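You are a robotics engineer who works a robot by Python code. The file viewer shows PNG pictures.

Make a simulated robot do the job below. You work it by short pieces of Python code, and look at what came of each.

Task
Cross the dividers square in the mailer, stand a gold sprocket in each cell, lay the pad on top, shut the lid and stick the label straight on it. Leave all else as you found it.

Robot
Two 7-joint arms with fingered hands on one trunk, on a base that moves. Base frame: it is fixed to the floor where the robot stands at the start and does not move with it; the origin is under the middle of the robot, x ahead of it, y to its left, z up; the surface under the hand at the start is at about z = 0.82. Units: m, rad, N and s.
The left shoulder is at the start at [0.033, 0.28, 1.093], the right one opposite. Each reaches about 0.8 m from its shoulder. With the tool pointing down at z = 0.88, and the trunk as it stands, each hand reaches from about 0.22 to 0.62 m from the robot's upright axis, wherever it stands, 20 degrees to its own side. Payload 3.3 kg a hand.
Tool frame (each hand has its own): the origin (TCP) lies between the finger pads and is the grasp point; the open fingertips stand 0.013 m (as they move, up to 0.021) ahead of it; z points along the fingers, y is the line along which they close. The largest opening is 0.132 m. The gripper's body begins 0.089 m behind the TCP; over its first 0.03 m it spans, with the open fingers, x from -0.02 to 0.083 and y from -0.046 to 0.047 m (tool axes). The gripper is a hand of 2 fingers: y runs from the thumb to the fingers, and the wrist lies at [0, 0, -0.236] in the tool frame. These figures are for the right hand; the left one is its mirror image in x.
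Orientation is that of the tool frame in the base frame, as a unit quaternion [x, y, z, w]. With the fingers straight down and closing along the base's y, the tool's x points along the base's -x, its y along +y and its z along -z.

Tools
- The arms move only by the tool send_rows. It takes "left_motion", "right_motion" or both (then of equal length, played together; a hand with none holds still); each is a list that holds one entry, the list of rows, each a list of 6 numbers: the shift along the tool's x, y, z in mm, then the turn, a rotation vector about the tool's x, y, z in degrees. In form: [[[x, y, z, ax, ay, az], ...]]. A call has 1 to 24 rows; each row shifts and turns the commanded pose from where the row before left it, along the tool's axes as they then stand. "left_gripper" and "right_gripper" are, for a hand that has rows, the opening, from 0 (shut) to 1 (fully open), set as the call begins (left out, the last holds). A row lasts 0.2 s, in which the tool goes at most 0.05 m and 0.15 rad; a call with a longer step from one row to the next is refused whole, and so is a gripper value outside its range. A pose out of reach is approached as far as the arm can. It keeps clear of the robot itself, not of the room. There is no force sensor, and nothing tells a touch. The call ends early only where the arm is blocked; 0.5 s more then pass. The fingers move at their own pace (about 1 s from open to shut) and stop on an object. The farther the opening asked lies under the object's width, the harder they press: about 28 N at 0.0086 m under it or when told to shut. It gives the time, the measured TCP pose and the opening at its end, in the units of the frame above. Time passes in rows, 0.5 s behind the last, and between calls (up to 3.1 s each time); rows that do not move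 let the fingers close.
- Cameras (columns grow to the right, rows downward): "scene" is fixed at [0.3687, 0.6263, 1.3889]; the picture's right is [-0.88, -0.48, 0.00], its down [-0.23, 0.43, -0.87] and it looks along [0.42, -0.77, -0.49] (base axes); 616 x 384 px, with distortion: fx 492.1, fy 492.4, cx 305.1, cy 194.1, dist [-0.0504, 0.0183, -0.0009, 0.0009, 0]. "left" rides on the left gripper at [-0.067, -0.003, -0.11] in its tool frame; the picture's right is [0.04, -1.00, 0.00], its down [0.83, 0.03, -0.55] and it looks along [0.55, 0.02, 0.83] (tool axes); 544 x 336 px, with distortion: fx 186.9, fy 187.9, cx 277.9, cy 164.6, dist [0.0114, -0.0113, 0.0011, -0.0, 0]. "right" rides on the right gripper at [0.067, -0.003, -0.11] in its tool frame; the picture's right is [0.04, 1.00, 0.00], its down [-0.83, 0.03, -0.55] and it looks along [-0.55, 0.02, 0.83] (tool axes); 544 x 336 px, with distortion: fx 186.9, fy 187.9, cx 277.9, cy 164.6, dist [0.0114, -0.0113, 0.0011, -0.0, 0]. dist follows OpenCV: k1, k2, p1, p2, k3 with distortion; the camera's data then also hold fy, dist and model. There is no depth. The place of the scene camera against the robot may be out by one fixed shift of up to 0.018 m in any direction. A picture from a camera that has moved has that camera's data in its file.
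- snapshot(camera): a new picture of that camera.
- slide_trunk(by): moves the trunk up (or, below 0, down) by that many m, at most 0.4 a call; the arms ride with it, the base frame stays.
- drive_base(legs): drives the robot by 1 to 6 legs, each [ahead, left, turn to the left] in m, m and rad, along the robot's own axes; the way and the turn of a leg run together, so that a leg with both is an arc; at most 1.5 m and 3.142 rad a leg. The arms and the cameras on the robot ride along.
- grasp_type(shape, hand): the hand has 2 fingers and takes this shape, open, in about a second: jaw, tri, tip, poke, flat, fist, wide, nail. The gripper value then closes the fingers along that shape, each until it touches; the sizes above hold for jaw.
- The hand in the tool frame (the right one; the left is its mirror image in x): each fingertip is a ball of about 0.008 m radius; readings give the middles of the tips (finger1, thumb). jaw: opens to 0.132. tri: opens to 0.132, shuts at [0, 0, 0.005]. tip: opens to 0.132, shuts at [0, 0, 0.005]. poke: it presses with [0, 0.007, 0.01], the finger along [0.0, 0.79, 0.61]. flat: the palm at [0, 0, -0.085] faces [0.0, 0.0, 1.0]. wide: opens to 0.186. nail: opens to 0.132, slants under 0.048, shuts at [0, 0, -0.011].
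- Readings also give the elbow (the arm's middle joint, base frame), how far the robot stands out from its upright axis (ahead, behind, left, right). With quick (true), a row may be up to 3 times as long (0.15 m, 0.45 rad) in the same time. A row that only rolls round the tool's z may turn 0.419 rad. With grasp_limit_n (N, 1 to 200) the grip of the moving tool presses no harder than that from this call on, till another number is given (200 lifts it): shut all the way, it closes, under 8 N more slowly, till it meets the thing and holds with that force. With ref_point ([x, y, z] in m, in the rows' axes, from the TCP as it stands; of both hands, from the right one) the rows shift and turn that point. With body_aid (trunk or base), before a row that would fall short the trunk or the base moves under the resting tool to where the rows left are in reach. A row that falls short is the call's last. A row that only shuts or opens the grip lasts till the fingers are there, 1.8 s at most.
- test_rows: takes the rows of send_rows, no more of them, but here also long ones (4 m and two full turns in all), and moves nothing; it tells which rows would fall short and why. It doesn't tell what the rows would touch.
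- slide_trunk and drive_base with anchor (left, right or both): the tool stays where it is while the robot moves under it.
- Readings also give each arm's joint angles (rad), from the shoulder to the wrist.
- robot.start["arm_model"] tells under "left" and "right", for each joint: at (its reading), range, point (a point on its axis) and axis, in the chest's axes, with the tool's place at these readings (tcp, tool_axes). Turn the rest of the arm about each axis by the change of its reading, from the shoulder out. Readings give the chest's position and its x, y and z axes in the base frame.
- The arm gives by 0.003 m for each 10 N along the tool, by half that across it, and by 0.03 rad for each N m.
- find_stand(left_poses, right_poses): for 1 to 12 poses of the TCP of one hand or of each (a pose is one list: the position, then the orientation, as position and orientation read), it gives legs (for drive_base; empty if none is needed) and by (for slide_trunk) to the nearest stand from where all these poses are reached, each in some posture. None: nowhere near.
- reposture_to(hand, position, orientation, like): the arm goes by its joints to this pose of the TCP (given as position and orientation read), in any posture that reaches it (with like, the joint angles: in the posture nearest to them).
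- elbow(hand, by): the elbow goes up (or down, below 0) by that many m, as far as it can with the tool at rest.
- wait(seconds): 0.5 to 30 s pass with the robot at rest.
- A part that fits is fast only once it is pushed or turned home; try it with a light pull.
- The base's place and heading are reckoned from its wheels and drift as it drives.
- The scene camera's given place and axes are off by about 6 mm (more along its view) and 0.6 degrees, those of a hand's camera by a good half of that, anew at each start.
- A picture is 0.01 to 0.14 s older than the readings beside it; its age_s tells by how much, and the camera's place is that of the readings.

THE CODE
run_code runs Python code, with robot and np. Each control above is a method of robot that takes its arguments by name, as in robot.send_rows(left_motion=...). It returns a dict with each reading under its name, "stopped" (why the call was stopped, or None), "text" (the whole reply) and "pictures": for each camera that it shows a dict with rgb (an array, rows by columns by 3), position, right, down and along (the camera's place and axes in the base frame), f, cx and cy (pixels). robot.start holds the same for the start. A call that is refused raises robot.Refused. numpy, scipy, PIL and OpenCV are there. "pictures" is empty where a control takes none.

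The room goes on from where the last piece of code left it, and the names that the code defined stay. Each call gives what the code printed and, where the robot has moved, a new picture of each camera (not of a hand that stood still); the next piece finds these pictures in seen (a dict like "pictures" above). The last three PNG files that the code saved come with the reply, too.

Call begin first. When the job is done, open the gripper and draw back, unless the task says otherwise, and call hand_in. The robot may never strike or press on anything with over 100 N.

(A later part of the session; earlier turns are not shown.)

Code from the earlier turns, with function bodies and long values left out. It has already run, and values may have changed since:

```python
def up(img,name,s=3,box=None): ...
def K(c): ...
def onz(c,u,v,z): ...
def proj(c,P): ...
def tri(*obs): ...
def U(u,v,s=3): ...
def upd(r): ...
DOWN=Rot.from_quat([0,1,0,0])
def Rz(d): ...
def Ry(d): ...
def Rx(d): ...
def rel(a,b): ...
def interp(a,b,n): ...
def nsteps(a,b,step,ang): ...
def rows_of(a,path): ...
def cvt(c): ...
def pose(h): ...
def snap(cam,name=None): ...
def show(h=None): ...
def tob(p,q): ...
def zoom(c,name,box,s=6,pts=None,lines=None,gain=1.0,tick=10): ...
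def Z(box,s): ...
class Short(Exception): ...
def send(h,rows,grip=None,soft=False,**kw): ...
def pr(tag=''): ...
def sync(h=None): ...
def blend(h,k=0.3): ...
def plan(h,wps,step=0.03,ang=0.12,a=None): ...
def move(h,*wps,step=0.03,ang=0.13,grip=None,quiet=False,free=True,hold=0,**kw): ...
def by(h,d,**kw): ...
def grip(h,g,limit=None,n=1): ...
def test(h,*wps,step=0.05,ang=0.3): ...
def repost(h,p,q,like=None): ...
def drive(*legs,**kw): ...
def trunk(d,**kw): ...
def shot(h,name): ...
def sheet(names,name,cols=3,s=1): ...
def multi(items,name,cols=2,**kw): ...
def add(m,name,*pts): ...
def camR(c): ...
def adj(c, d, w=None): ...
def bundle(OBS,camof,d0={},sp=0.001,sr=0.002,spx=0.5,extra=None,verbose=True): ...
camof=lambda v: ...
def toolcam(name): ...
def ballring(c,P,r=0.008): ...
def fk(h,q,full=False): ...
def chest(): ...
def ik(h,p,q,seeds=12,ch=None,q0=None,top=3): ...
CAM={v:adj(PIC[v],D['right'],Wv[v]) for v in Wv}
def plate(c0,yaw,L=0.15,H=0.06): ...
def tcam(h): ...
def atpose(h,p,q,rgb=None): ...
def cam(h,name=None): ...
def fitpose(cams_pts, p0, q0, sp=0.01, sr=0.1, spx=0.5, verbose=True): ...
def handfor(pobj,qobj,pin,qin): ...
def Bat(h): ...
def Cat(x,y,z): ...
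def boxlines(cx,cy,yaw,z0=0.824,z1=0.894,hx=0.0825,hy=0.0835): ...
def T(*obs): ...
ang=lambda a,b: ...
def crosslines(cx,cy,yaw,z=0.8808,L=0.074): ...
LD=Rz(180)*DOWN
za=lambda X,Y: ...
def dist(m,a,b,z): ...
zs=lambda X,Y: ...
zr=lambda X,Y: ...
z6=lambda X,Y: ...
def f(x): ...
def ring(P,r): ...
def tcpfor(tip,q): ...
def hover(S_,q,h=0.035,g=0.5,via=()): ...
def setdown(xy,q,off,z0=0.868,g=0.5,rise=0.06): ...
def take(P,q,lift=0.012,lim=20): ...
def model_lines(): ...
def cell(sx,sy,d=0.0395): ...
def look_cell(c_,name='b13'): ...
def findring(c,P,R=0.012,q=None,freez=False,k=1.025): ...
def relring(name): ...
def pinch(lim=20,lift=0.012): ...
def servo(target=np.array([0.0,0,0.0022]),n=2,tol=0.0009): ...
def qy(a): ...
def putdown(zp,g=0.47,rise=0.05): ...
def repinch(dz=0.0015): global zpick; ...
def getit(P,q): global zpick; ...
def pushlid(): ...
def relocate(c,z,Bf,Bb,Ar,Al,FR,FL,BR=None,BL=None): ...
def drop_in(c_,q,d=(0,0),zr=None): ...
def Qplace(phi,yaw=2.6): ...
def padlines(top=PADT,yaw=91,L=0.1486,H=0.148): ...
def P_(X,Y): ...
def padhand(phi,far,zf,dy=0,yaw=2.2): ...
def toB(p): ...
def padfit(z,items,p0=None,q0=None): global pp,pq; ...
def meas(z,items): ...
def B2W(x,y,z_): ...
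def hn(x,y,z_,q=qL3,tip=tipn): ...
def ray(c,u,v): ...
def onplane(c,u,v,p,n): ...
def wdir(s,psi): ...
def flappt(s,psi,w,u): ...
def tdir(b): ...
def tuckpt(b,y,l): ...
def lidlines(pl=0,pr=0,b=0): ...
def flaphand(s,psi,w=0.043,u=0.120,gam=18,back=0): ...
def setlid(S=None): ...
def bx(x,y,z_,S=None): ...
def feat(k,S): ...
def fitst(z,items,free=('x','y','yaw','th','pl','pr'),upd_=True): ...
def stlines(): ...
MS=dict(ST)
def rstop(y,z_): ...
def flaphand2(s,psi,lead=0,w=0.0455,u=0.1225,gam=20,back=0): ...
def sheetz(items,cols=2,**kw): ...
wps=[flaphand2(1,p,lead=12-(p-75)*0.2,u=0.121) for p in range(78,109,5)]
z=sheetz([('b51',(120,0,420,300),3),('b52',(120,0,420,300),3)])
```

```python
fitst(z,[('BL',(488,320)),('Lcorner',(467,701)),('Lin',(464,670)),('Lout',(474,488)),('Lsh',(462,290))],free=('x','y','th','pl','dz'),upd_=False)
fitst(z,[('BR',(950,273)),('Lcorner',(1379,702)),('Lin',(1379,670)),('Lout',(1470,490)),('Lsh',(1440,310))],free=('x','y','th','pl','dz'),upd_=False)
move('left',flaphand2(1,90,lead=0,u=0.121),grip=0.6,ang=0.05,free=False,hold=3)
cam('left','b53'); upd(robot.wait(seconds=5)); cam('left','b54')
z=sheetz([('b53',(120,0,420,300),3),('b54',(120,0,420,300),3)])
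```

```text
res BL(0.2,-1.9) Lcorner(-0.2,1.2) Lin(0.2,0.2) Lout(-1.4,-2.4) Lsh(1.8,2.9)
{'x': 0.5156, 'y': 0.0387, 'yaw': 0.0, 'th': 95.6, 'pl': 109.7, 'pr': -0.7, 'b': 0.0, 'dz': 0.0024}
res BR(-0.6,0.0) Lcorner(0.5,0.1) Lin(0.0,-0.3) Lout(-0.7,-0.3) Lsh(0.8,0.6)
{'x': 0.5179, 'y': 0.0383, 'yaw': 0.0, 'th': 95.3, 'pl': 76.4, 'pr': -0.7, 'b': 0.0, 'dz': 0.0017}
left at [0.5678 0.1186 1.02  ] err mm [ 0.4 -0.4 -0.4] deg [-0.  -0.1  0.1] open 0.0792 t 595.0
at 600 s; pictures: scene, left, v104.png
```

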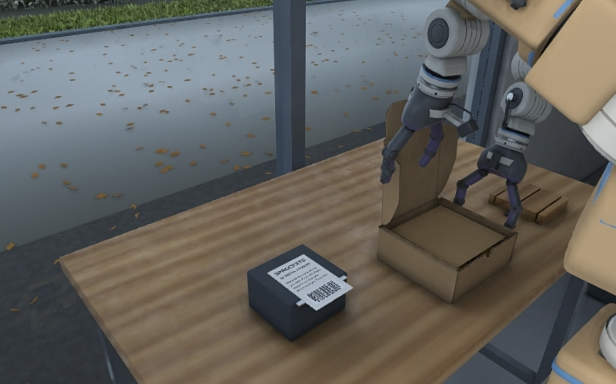

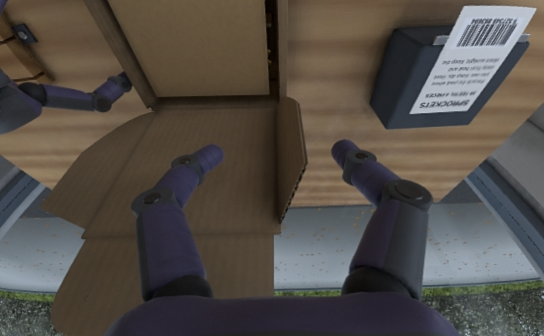

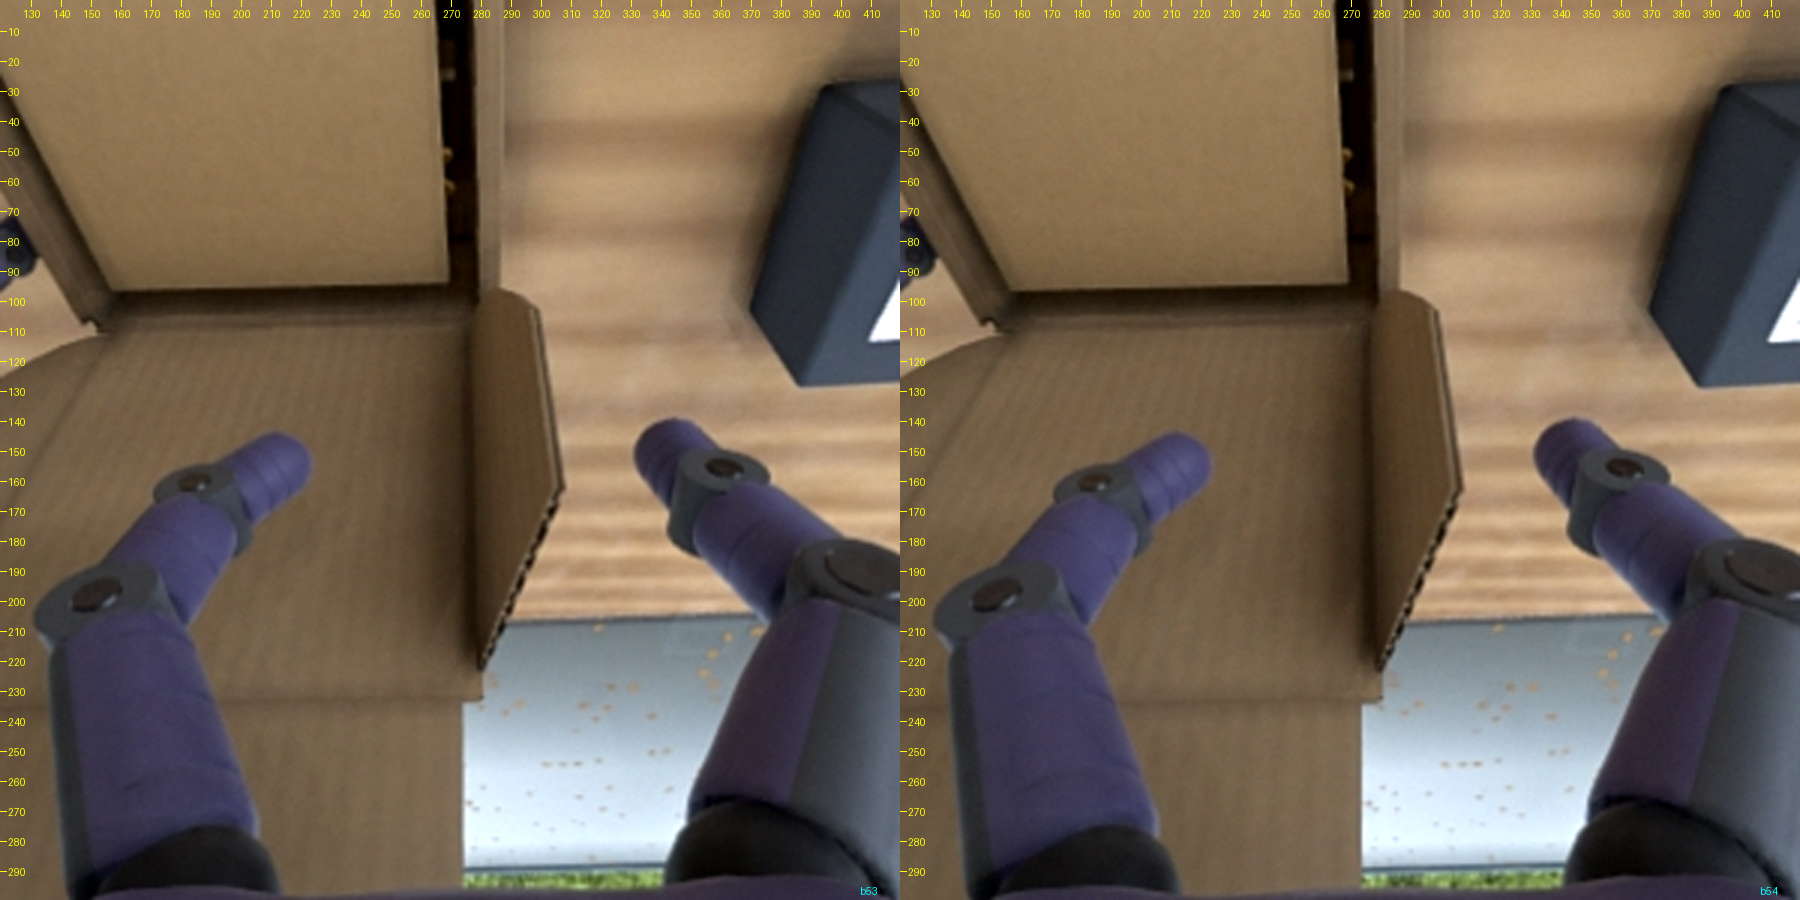

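```python
fitst(z,[('BR',(80,323)),('Lcorner',(482,700)),('Lin',(482,668)),('Lout',(561,489)),('Lsh',(536,310))],free=('x','y','th','pl','dz'),upd_=False)
def foldpath(s,a,b,omax=116,**kw):
    n=max(2,int(abs(b-a)/5)+1)
    return [flaphand2(s,p,lead=min(p,omax)-p,**kw) for p in np.linspace(a,b,n)]
kw=dict(u=0.1215,w=0.046)
print(test('left',flaphand2(1,70,**kw),*foldpath(1,80,140,**kw)[::3]))
```

```text
res BR(0.2,-0.3) Lcorner(0.2,0.3) Lin(-0.3,-0.0) Lout(-0.2,-0.2) Lsh(0.3,0.2)
{'x': 0.5178, 'y': 0.0393, 'yaw': 0.0, 'th': 95.5, 'pl': 70.8, 'pr': -0.7, 'b': 0.0, 'dz': 0.0009}
every row is in reach
True
at 600 s; pictures: scene
```

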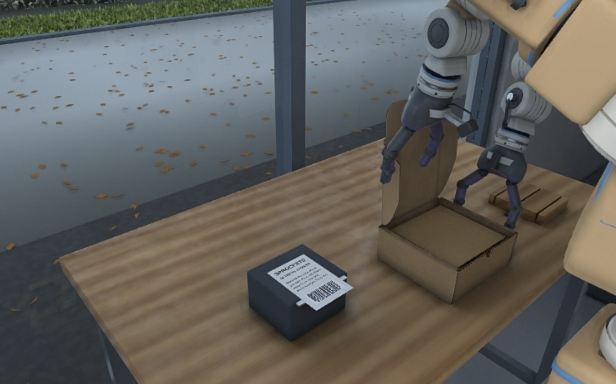

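```python
MS.update(x=0.5175,y=0.039,yaw=0.0,th=95.5,pl=71,dz=0.0); setlid()
move('left',flaphand2(1,75,**kw),grip=0.25,ang=0.08,free=False,grasp_limit_n=200)
grip('left',0,limit=12)
move('left',*foldpath(1,80,128,**kw),ang=0.1,free=False,hold=3)
cam('left','b55'); cam('scene','s23')
move('left',*foldpath(1,123,98,**kw),ang=0.1,free=False)
move('left',flaphand2(1,90,**kw),grip=0.45,ang=0.04,free=False,hold=2,grasp_limit_n=200)
cam('left','b56')
z=sheetz([('b55',(100,0,400,300),3),('b56',(120,0,420,300),3)])
```

```text
left at [0.5697 0.1282 1.0196] err mm [ 0.2 -3.6 -1.1] deg [-0.  -0.4  0.3] open 0.0276 t 601.3
left open 0.0013 tips [[-0.0004, 0.0047, 0.0041], [0.0002, -0.0126, 0.0056]]
left at [0.5784 0.089  1.0207] err mm [ 0.6 -1.5  0.8] deg [ 0.1 -0.3 -0.1] open 0.002 t 605.7
left at [0.5689 0.1125 1.0193] err mm [ 0.6 -0.4 -1.6] deg [ 0.2 -0.1 -0.2] open 0.002 t 607.4
left at [0.5696 0.1189 1.0186] err mm [ 1.7 -0.6 -2.3] deg [-0.1  0.1  0.2] open 0.0591 t 608.7
at 609 s; pictures: scene, left, v105.png
```

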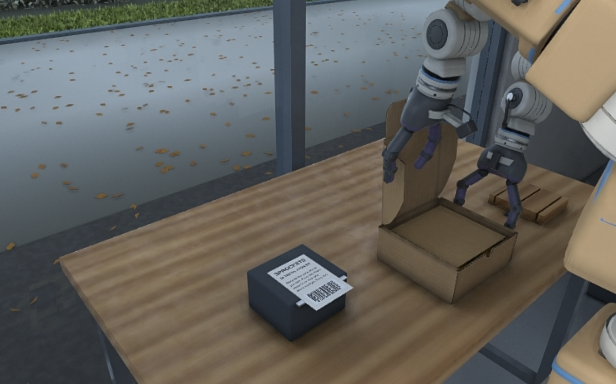

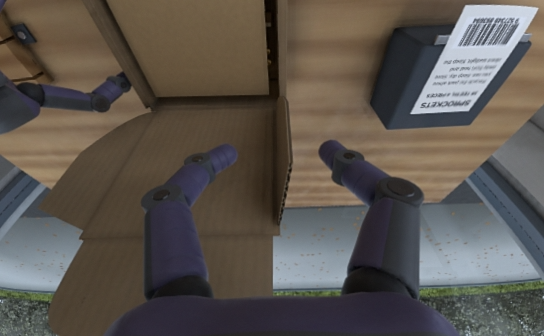

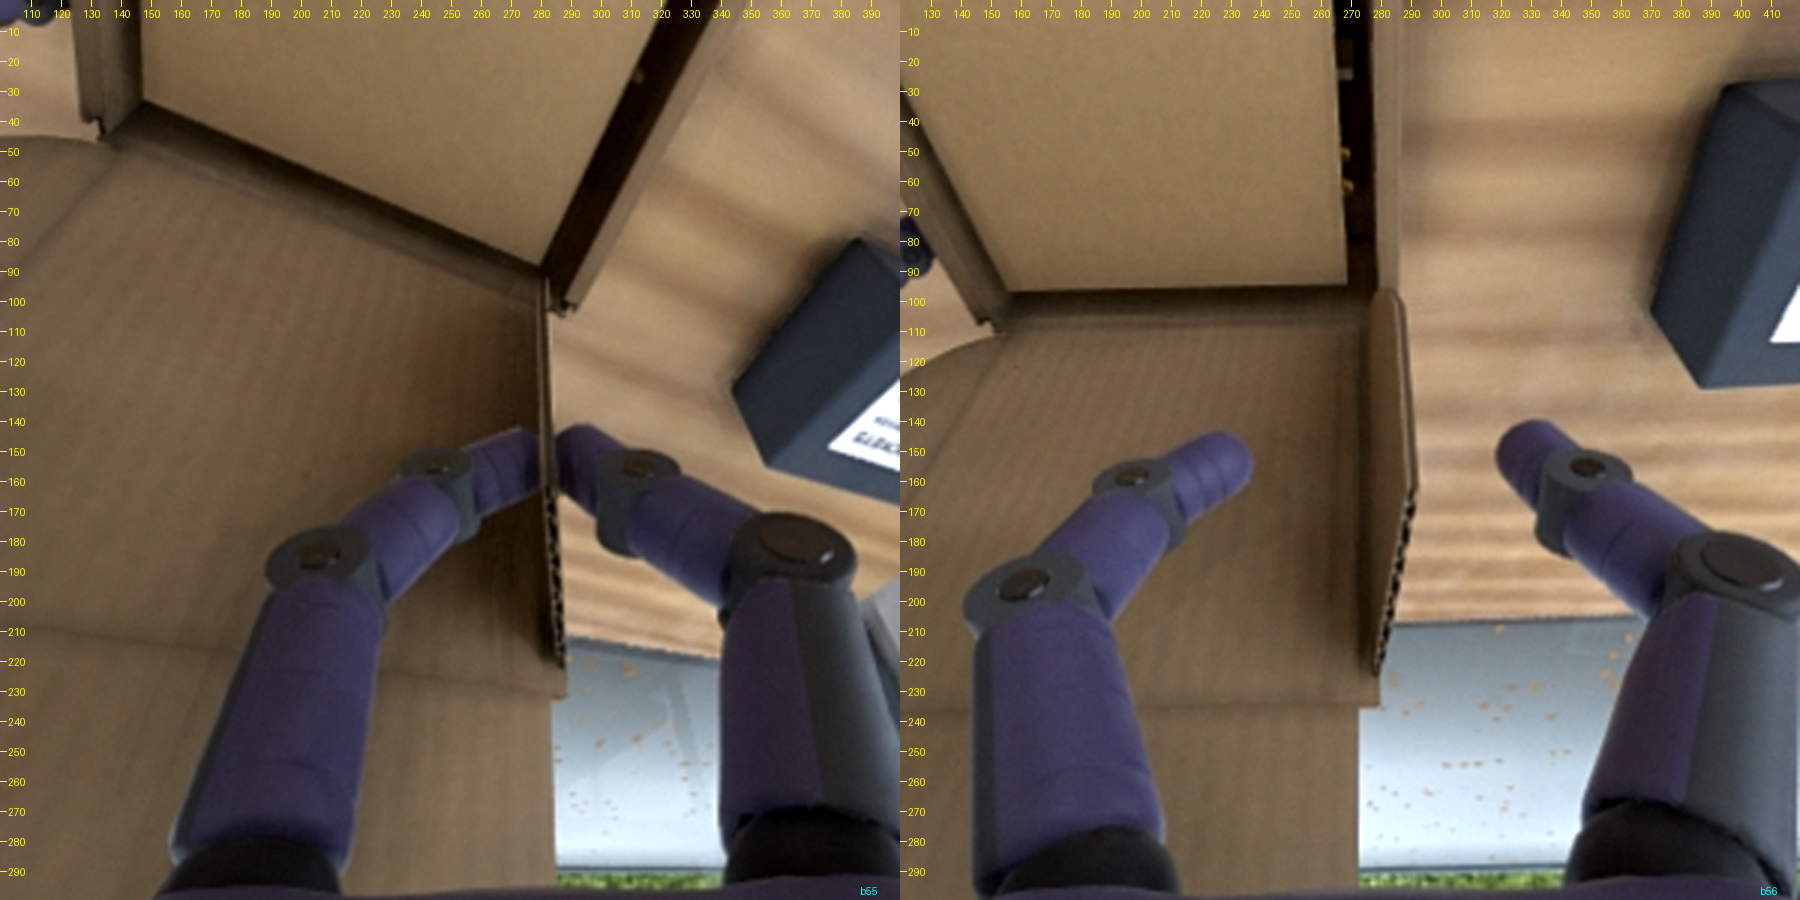

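```python
fitst(z,[('BR',(82,120)),('BL',(579,307)),('Lcorner',(567,698)),('Lin',(562,666)),('Lout',(550,489)),('Lsh',(544,285))],free=('x','y','yaw','th','pl','dz'),upd_=False)
fitst(z,[('BR',(980,323)),('Lcorner',(1380,707)),('Lin',(1376,675)),('Lout',(1413,492)),('Lsh',(1402,312))],free=('x','y','yaw','th','pl','dz'),upd_=False)
z2=sheetz([('s23',(350,80,530,310),3.9)])
```

```text
res BR(-1.1,-0.0) BL(-0.1,-1.5) Lcorner(0.1,0.1) Lin(0.8,-0.3) Lout(-0.3,-1.5) Lsh(0.5,3.1)
{'x': 0.515, 'y': 0.0344, 'yaw': 1.4, 'th': 97.9, 'pl': 118.1, 'pr': -0.7, 'b': 0.0, 'dz': 0.0021}
res BR(-0.4,0.2) Lcorner(-0.2,0.0) Lin(0.5,-0.3) Lout(0.2,-0.0) Lsh(-0.2,0.2)
{'x': 0.5198, 'y': 0.0398, 'yaw': -0.5, 'th': 95.6, 'pl': 81.0, 'pr': -0.7, 'b': 0.0, 'dz': 0.0016}
at 609 s; pictures: v106.png
```

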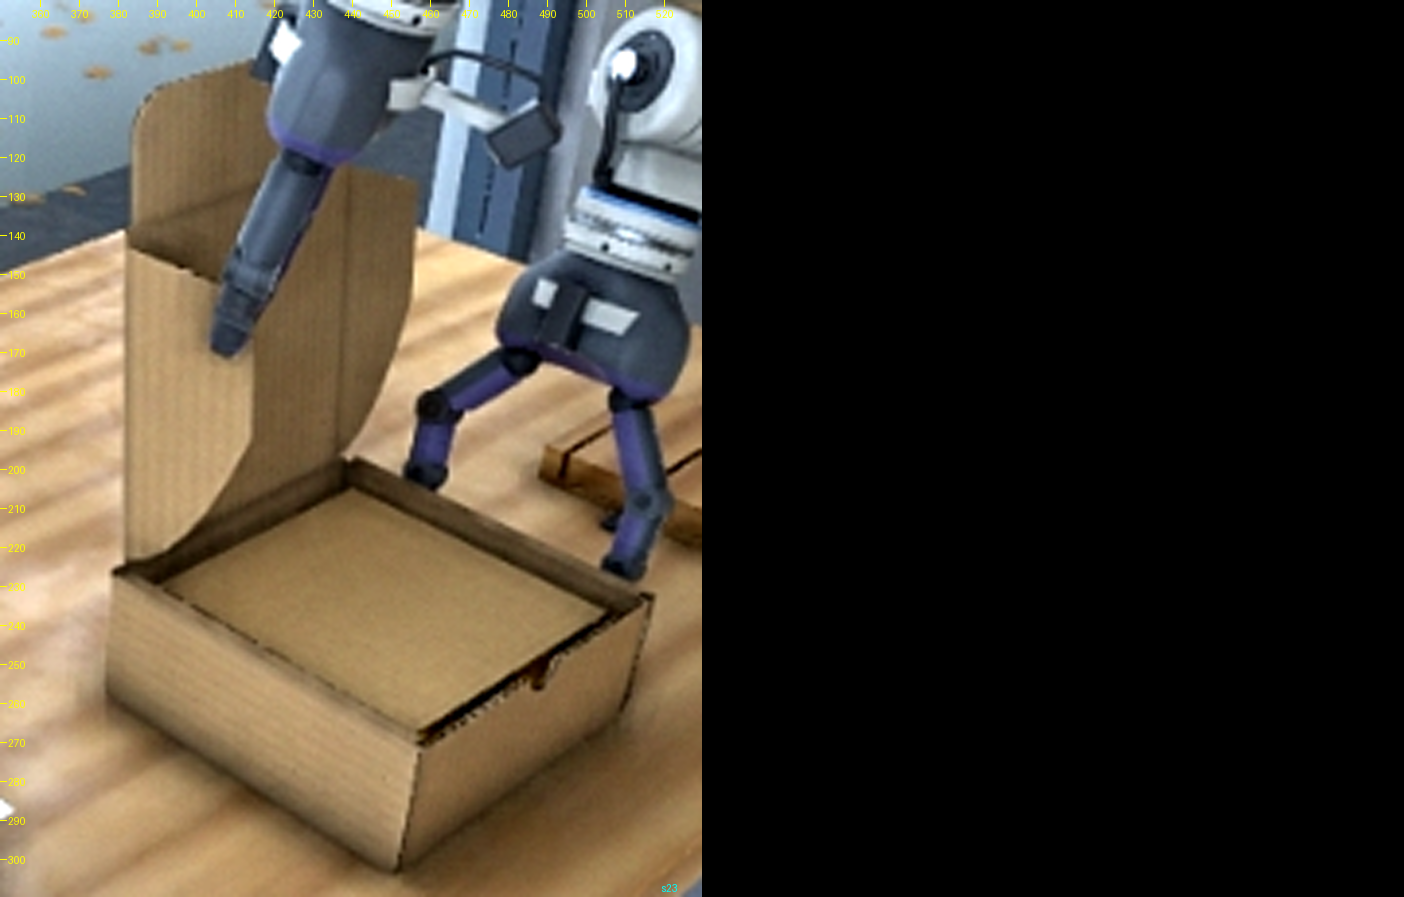

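```python
move('left',flaphand2(1,81,**kw),grip=0.2,ang=0.08,free=False,grasp_limit_n=200)
grip('left',0,limit=25)
r=move('left',*foldpath(1,86,131,omax=120,**kw),ang=0.1,free=False,hold=3); print(r['left_fingertips'])
cam('left','b57'); cam('scene','s24')
move('left',*foldpath(1,126,100,omax=120,**kw),ang=0.1,free=False)
move('left',flaphand2(1,90,**kw),grip=0.45,ang=0.04,free=False,hold=2,grasp_limit_n=200)
cam('left','b58')
z=sheetz([('b57',(100,0,400,300),3),('b58',(120,0,420,300),3)])
```

```text
left at [0.5701 0.1258 1.0194] err mm [ 1.6 -1.1 -1.4] deg [-0.  -0.2  0. ] open 0.0269 t 609.6
left open 0.0 tips [[-0.0002, 0.0069, 0.0049], [0.0002, -0.0067, 0.0044]]
left at [0.5813 0.0896 1.019 ] err mm [ 1.9  1.  -0.8] deg [ 0.  -0.1 -0.1] open 0.0 t 614.0
[[0.0, 0.005, 0.0042], [0.0002, -0.0067, 0.0044]]
left at [0.5712 0.111  1.0182] err mm [ 2.6 -0.3 -2.6] deg [-0.1 -0.1  0. ] open 0.0 t 616.3
left at [0.5694 0.1191 1.0192] err mm [ 1.5 -0.4 -1.7] deg [-0.  -0.1 -0. ] open 0.0584 t 618.4
at 618 s; pictures: scene, v107.png
```

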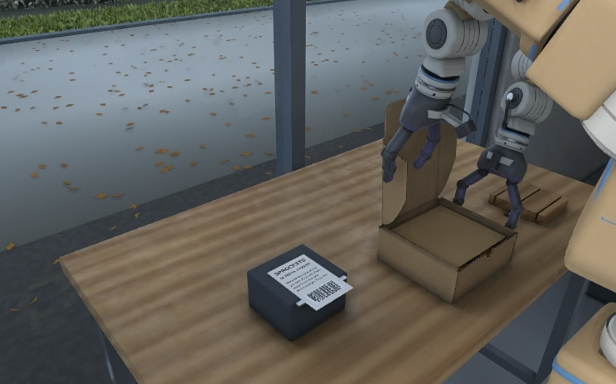

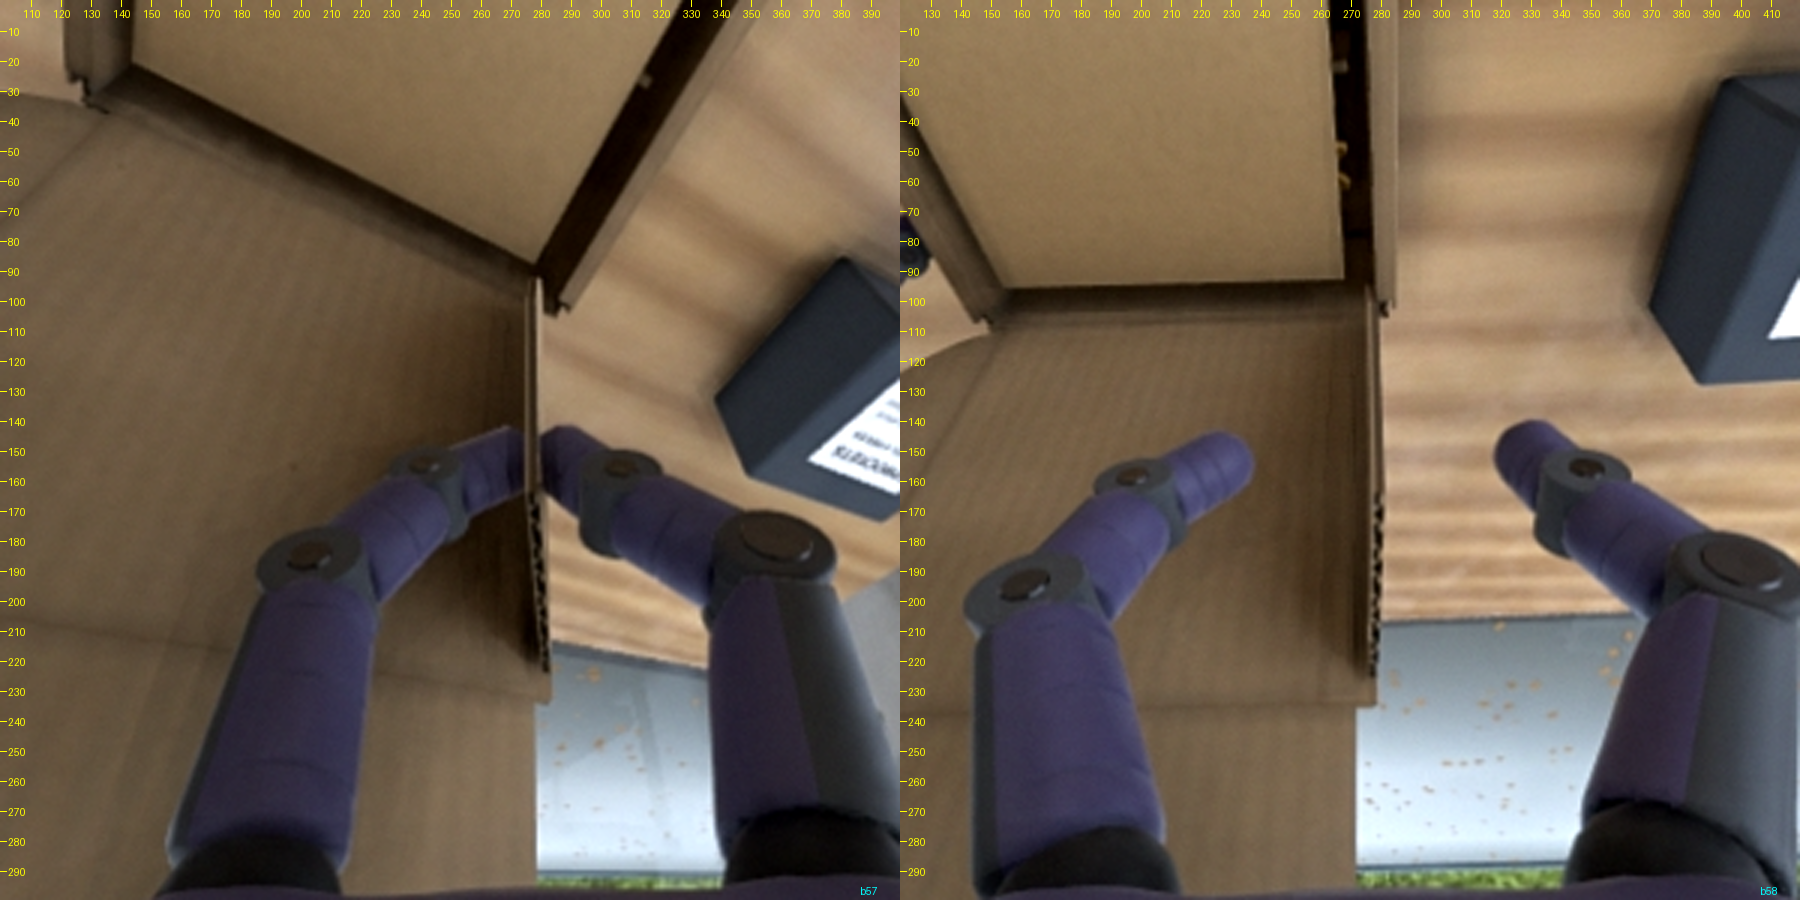

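```python
fitst(z,[('BR',(68,78)),('BL',(574,308)),('Lcorner',(551,703)),('Lin',(545,672)),('Lout',(533,492)),('Lsh',(532,283))],free=('x','y','yaw','th','pl','dz'),upd_=False)
S_=fitst(z,[('BR',(974,320)),('BL',(1397,306)),('Lcorner',(1377,707)),('Lin',(1373,676)),('Lout',(1378,492)),('Lsh',(1372,310))],free=('x','y','yaw','th','pl','dz'),upd_=False)
z2=sheetz([('b58',(245,0,315,130),8),('b58',(245,120,315,250),8)])
```

```text
res BR(-2.1,-0.3) BL(-0.7,-1.5) Lcorner(0.3,-0.4) Lin(1.6,-1.3) Lout(-0.4,-1.1) Lsh(0.7,4.1)
{'x': 0.515, 'y': 0.0328, 'yaw': 1.2, 'th': 98.5, 'pl': 122.0, 'pr': -0.7, 'b': 0.0, 'dz': 0.0024}
res BR(-0.1,-0.0) BL(-0.9,0.6) Lcorner(0.0,0.1) Lin(0.6,-0.5) Lout(-0.3,0.5) Lsh(0.4,-0.6)
{'x': 0.5172, 'y': 0.0388, 'yaw': -0.3, 'th': 96.5, 'pl': 87.9, 'pr': -0.7, 'b': 0.0, 'dz': 0.0023}
at 618 s; pictures: v108.png
```

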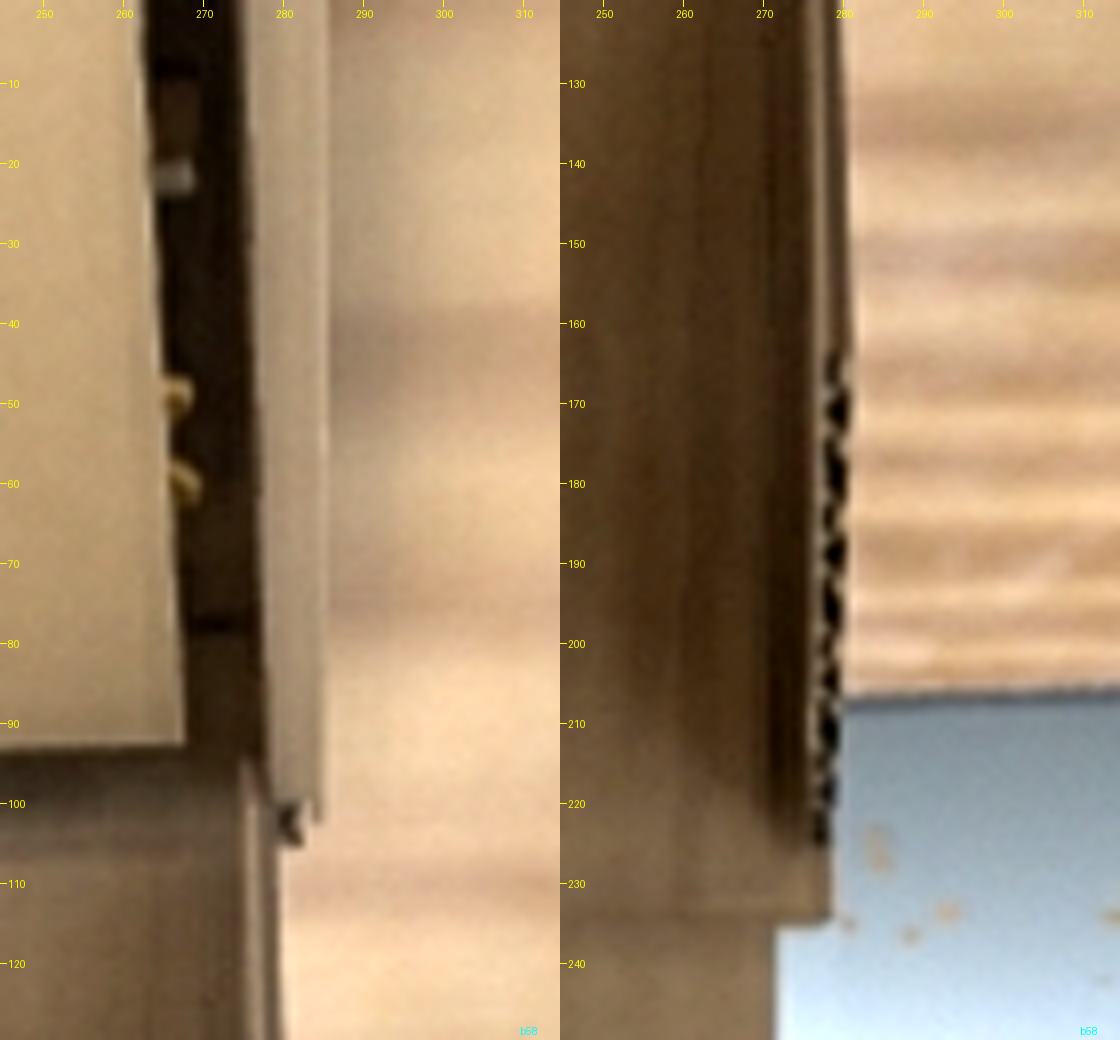

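```python
MS.update(x=0.5175,y=0.0385,yaw=-0.1,th=96.2,pl=88,pr=0,dz=0.0); setlid()
qS=Rz(MS['yaw'])*Rx(-22)*Rz(-90)*LD
def lstop(y,z_): return (bx(-0.002,y,z_)-qS.apply([0,0,0.005]),qS)
wl=[flaphand2(1,90,back=0.06,**kw),(np.array([0.52,0.20,1.06]),Rx(-10)*Rz(-50)*LD),(np.array([0.515,0.19,0.98]),qS),lstop(0.125,0.90),lstop(0.112,0.868)]
wr=[rstop(-0.125,0.90),(np.array([0.51,-0.14,1.0]),Rx(18)*Rz(90)*DOWN),(np.array([0.54,-0.14,1.09]),Rx(18)*Rz(90)*DOWN),flaphand2(-1,0,back=0.05,**kw)]
okl=test('left',*wl,lstop(0.099,0.868))
okr=test('right',*wr)
if okl and okr:
    move('left',*wl[:1]); move('left',*wl[1:],grip=0.68)
    move('right',*wr[:2]); move('right',*wr[2:],grip=0.3)
    print(test('right',flaphand2(-1,0,**kw),*foldpath(-1,15,135,omax=120,**kw)[::3]))
    cam('left','b59'); cam('right','a50'); cam('scene','s25')
    z=sheetz([(CAM['b59'],(120,60,420,300),3),(CAM['a50'],(130,40,430,300),3)],lines=stlines()[1:2]+stlines()[3:])
```

```text
every row is in reach
every row is in reach
left at [0.5567 0.1194 1.0786] err mm [ 1.4  0.5 -1. ] deg [-0.2 -0.3 -0.1] open 0.0584 t 619.4
left at [0.5148 0.1514 0.8709] err mm [-0.9 -1.  -1.7] deg [-0.   0.   0.1] open 0.0877 t 623.5
right at [ 0.5085 -0.1408  1.001 ] err mm [-1.5 -0.8  1. ] deg [ 0.3  0.3 -0.1] open 0.0907 t 625.3
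right at [ 0.6224 -0.1072  1.0628] err mm [ 0.8 -0.3 -0.1] deg [ 0.2 -0.   0.1] open 0.0398 t 627.5
every row is in reach
True
at 628 s; pictures: scene, right, left, v109.png
```

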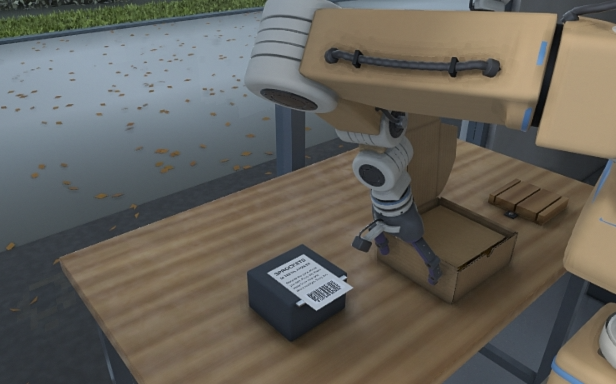

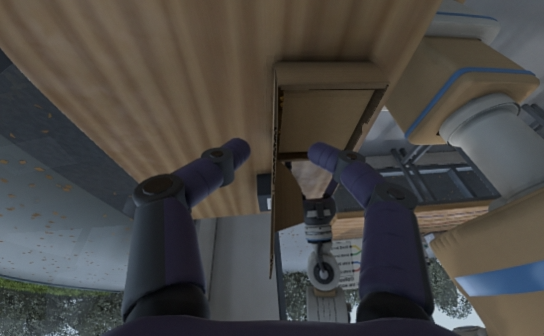

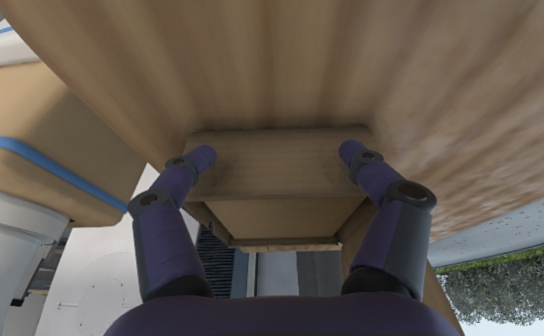

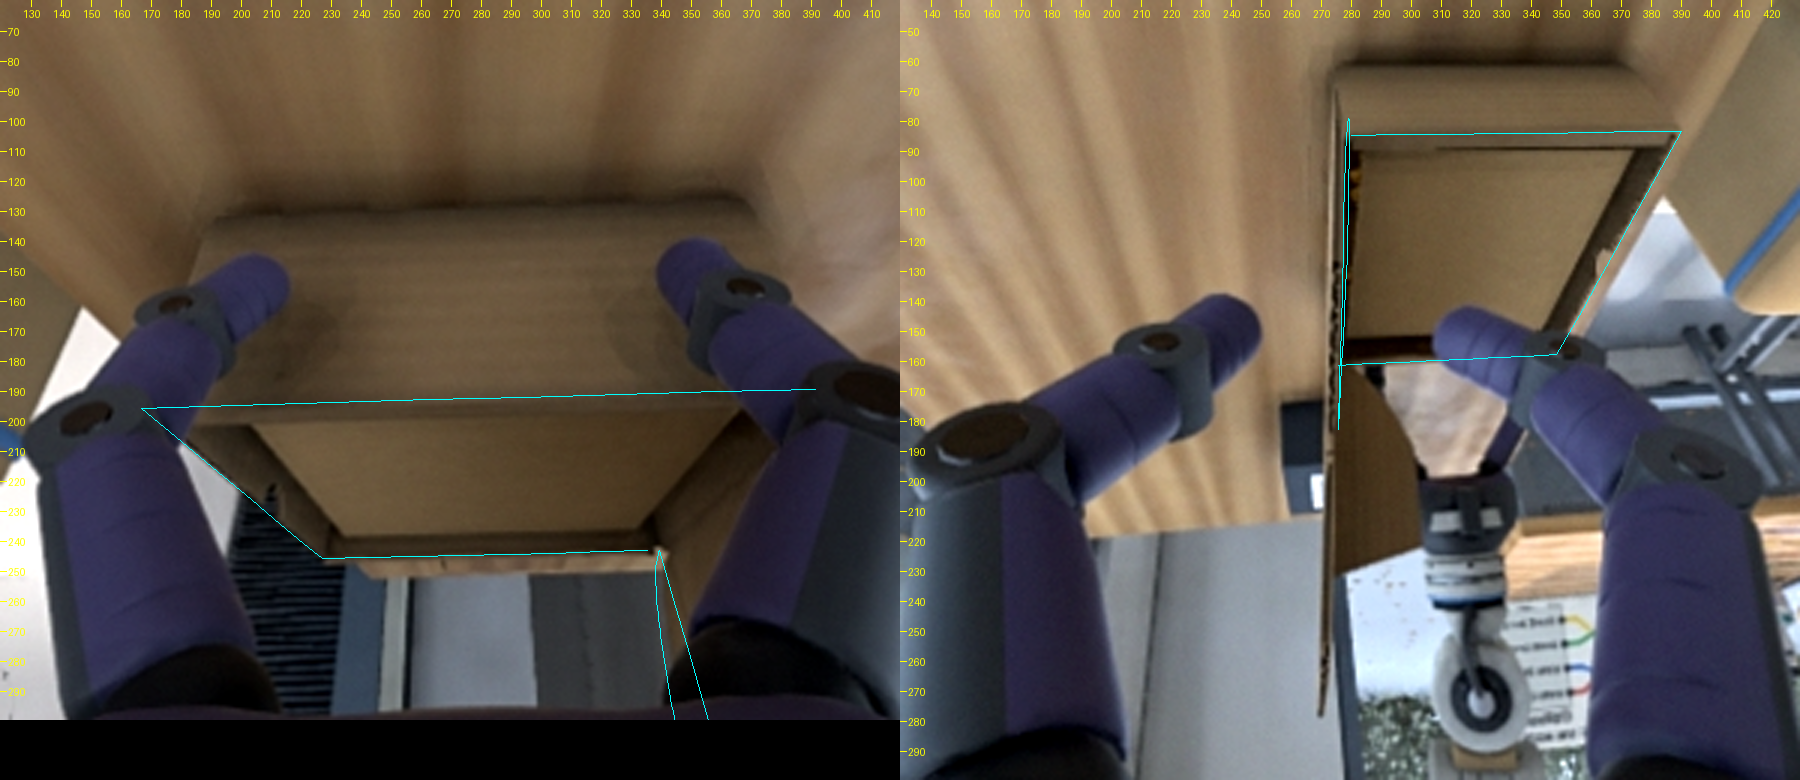

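```python
move('left',lstop(0.0993,0.868),step=0.004)
MS.update(x=0.5195,th=96.3); setlid()
move('right',flaphand2(-1,0,**kw),step=0.015,grip=0.2)
grip('right',0,limit=25)
move('right',flaphand2(-1,2,lead=8,**kw),*[flaphand2(-1,p,lead=12,**kw) for p in range(5,76,5)],ang=0.1,free=False)
cam('right','a51'); cam('scene','s26')
z=sheetz([(CAM['a51'],(200,0,500,300),3),(CAM['s26'],(350,80,530,310),3.9)])
```

```text
left at [0.5162 0.14   0.8724] err mm [ 0.5  0.3 -0.2] deg [ 0.2 -0.1  0.2] open 0.0878 t 629.4
right at [ 0.6214 -0.0894  1.0156] err mm [ 2.6  0.3 -0.6] deg [ 0.1 -0.2  0.1] open 0.0252 t 631.3
right open 0.0002 tips [[0.0001, 0.0061, 0.0053], [0.0001, -0.007, 0.0036]]
right at [ 0.5721 -0.0553  1.0189] err mm [-1.  -1.2 -2.3] deg [-0.   0.  -0.2] open 0.0002 t 636.7
at 637 s; pictures: scene, right, left, v110.png
```

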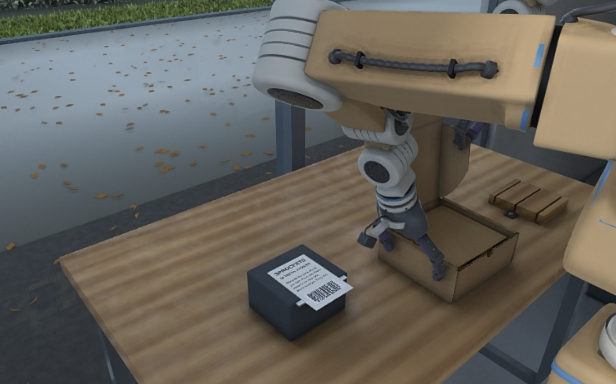

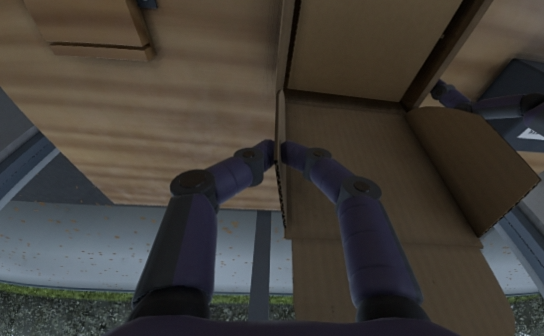

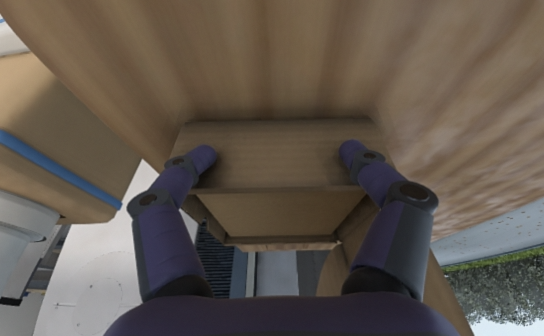

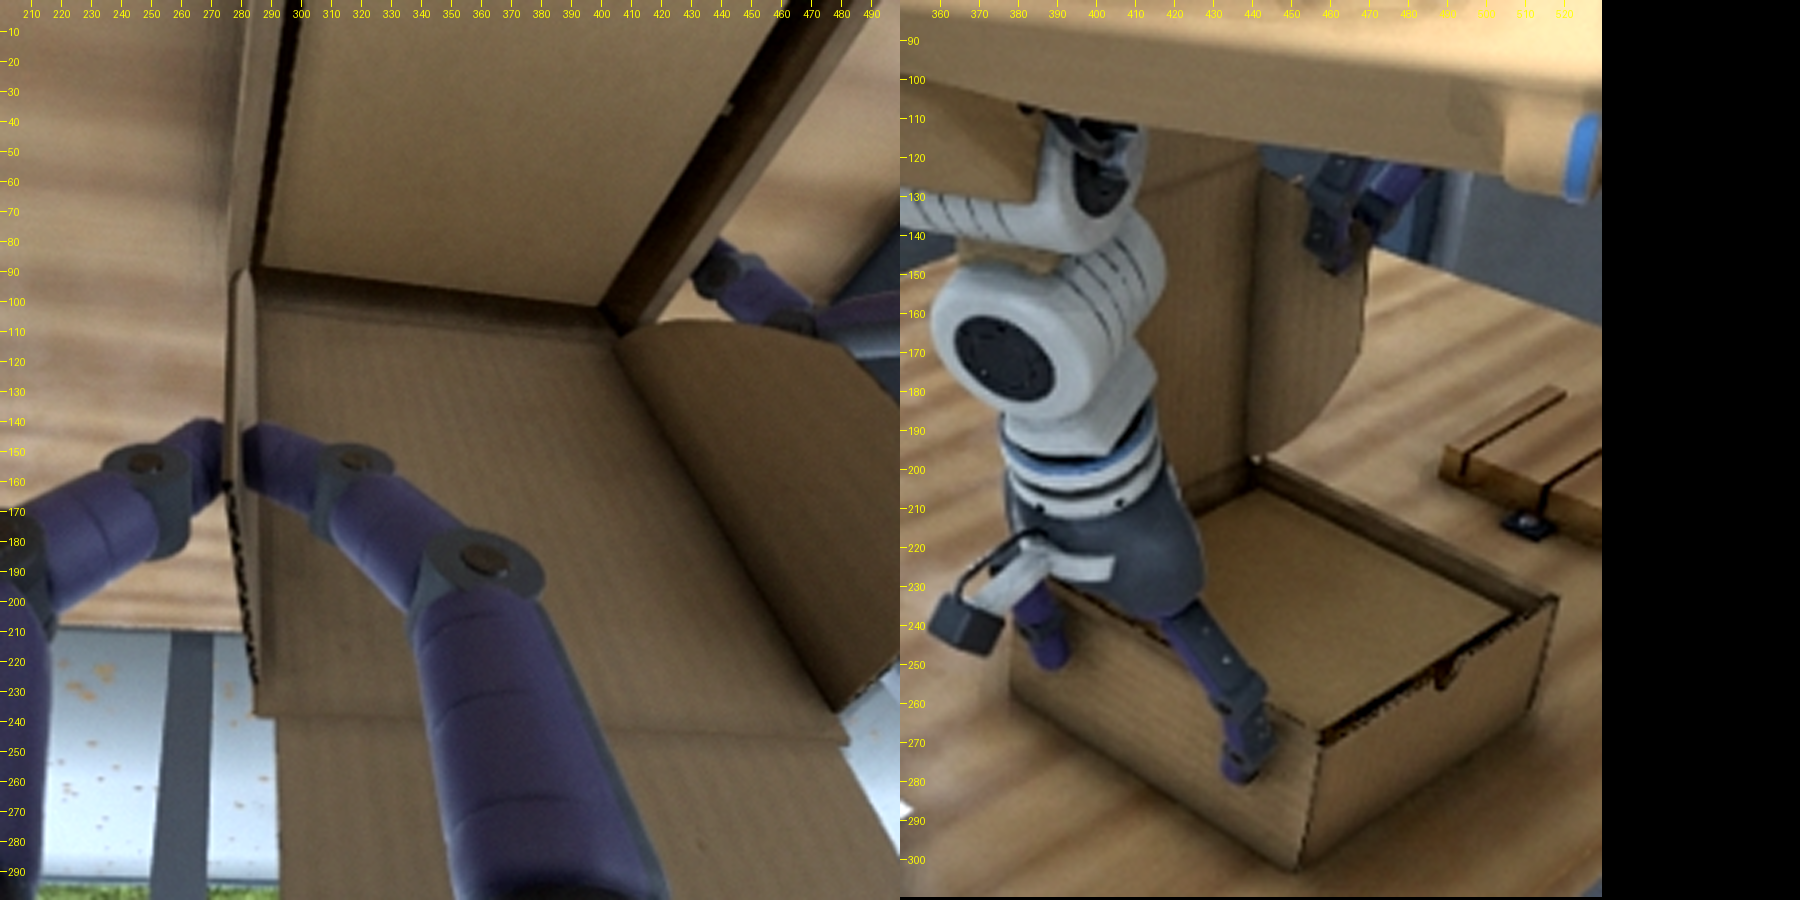

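```python
S_=fitst(z,[('Rcorner',(253,715)),('Rin',(256,684)),('Rout',(227,484)),('Rsh',(232,290)),('Lcorner',(851,745)),('Lin',(838,711)),('Lsh',(845,345))],free=('x','y','yaw','th','pl','pr','dz'),upd_=False)
fitst(z,[('FL',(1321,746)),('FR',(1560,597)),('FLb',(1298,872))],free=('x','y','yaw','dz'),upd_=False)
setlid()
r=move('right',*[flaphand2(-1,p,lead=12-(p-75)*0.3,**kw) for p in range(80,116,5)],*foldpath(-1,120,126,omax=120,**kw),ang=0.1,free=False,hold=3); print(r['right_fingertips'])
cam('right','a52')
move('right',*foldpath(-1,121,100,omax=120,**kw),ang=0.1,free=False)
move('right',flaphand2(-1,90,**kw),grip=0.45,ang=0.04,free=False,hold=2,grasp_limit_n=200)
cam('right','a53')
z=sheetz([('a52',(200,0,500,300),3),('a53',(200,0,500,300),3)])
```

```text
Traceback (most recent call last):
  File "code144", line 2, in <module>
    S_=fitst(z,[('Rcorner',(253,715)),('Rin',(256,684)),('Rout',(227,484)),('Rsh',(232,290)),('Lcorner',(851,745)),('Lin',(838,711)),('Lsh',(845,345))],free=('x','y','yaw','th','pl','pr','dz'),upd_=False)
TypeError: unhashable type: 'dict'
at 637 s; pictures: none, as the robot has not moved
```

```python
z=multi([('a51',(200,0,500,300),3),('s26',(350,80,530,310),3.9)],'tmp.jpg')
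S_=fitst(z,[('Rcorner',(253,715)),('Rin',(256,684)),('Rout',(227,484)),('Rsh',(232,290)),('Lcorner',(851,745)),('Lin',(838,711)),('Lsh',(845,345))],free=('x','y','yaw','th','pl','pr','dz'),upd_=False)
fitst(z,[('FL',(1321,746)),('FR',(1560,597)),('FLb',(1298,872))],free=('x','y','yaw','dz'),upd_=False)
setlid()
r=move('right',*[flaphand2(-1,p,lead=12-(p-75)*0.3,**kw) for p in range(80,116,5)],*foldpath(-1,120,126,omax=120,**kw),ang=0.1,free=False,hold=3); print(r['right_fingertips'])
cam('right','a52')
move('right',*foldpath(-1,121,100,omax=120,**kw),ang=0.1,free=False)
move('right',flaphand2(-1,90,**kw),grip=0.45,ang=0.04,free=False,hold=2,grasp_limit_n=200)
cam('right','a53')
z=sheetz([('a52',(200,0,500,300),3),('a53',(200,0,500,300),3)])
```

```text
res Rcorner(0.2,1.0) Rin(-0.3,-0.7) Rout(-0.2,0.2) Rsh(0.2,-0.3) Lcorner(0.6,-0.6) Lin(-0.4,-0.3) Lsh(-0.0,0.6)
{'x': 0.518, 'y': 0.0369, 'yaw': -0.5, 'th': 97.1, 'pl': 92.4, 'pr': 77.1, 'b': 0.0, 'dz': 0.0023}
res FL(0.2,-0.2) FR(0.2,-0.4) FLb(-0.4,0.5)
{'x': 0.519, 'y': 0.0307, 'yaw': -1.5, 'th': 96.3, 'pl': 88.0, 'pr': 0.0, 'b': 0.0, 'dz': -0.0032}
right at [ 0.5808 -0.0153  1.0179] err mm [ 0.3 -1.  -2.5] deg [-0.1  0.1 -0.1] open 0.0002 t 639.4
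[[0.0001, 0.0061, 0.0053], [0.0001, -0.007, 0.0036]]
right at [ 0.5723 -0.0344  1.0205] err mm [-0.  -0.6 -0.8] deg [-0.3  0.1 -0.1] open 0.0002 t 640.9
right at [ 0.5699 -0.0415  1.02  ] err mm [-1.7  0.6 -1.4] deg [-0.3 -0.  -0.1] open 0.059 t 642.4
at 642 s; pictures: scene, right, v111.png
```

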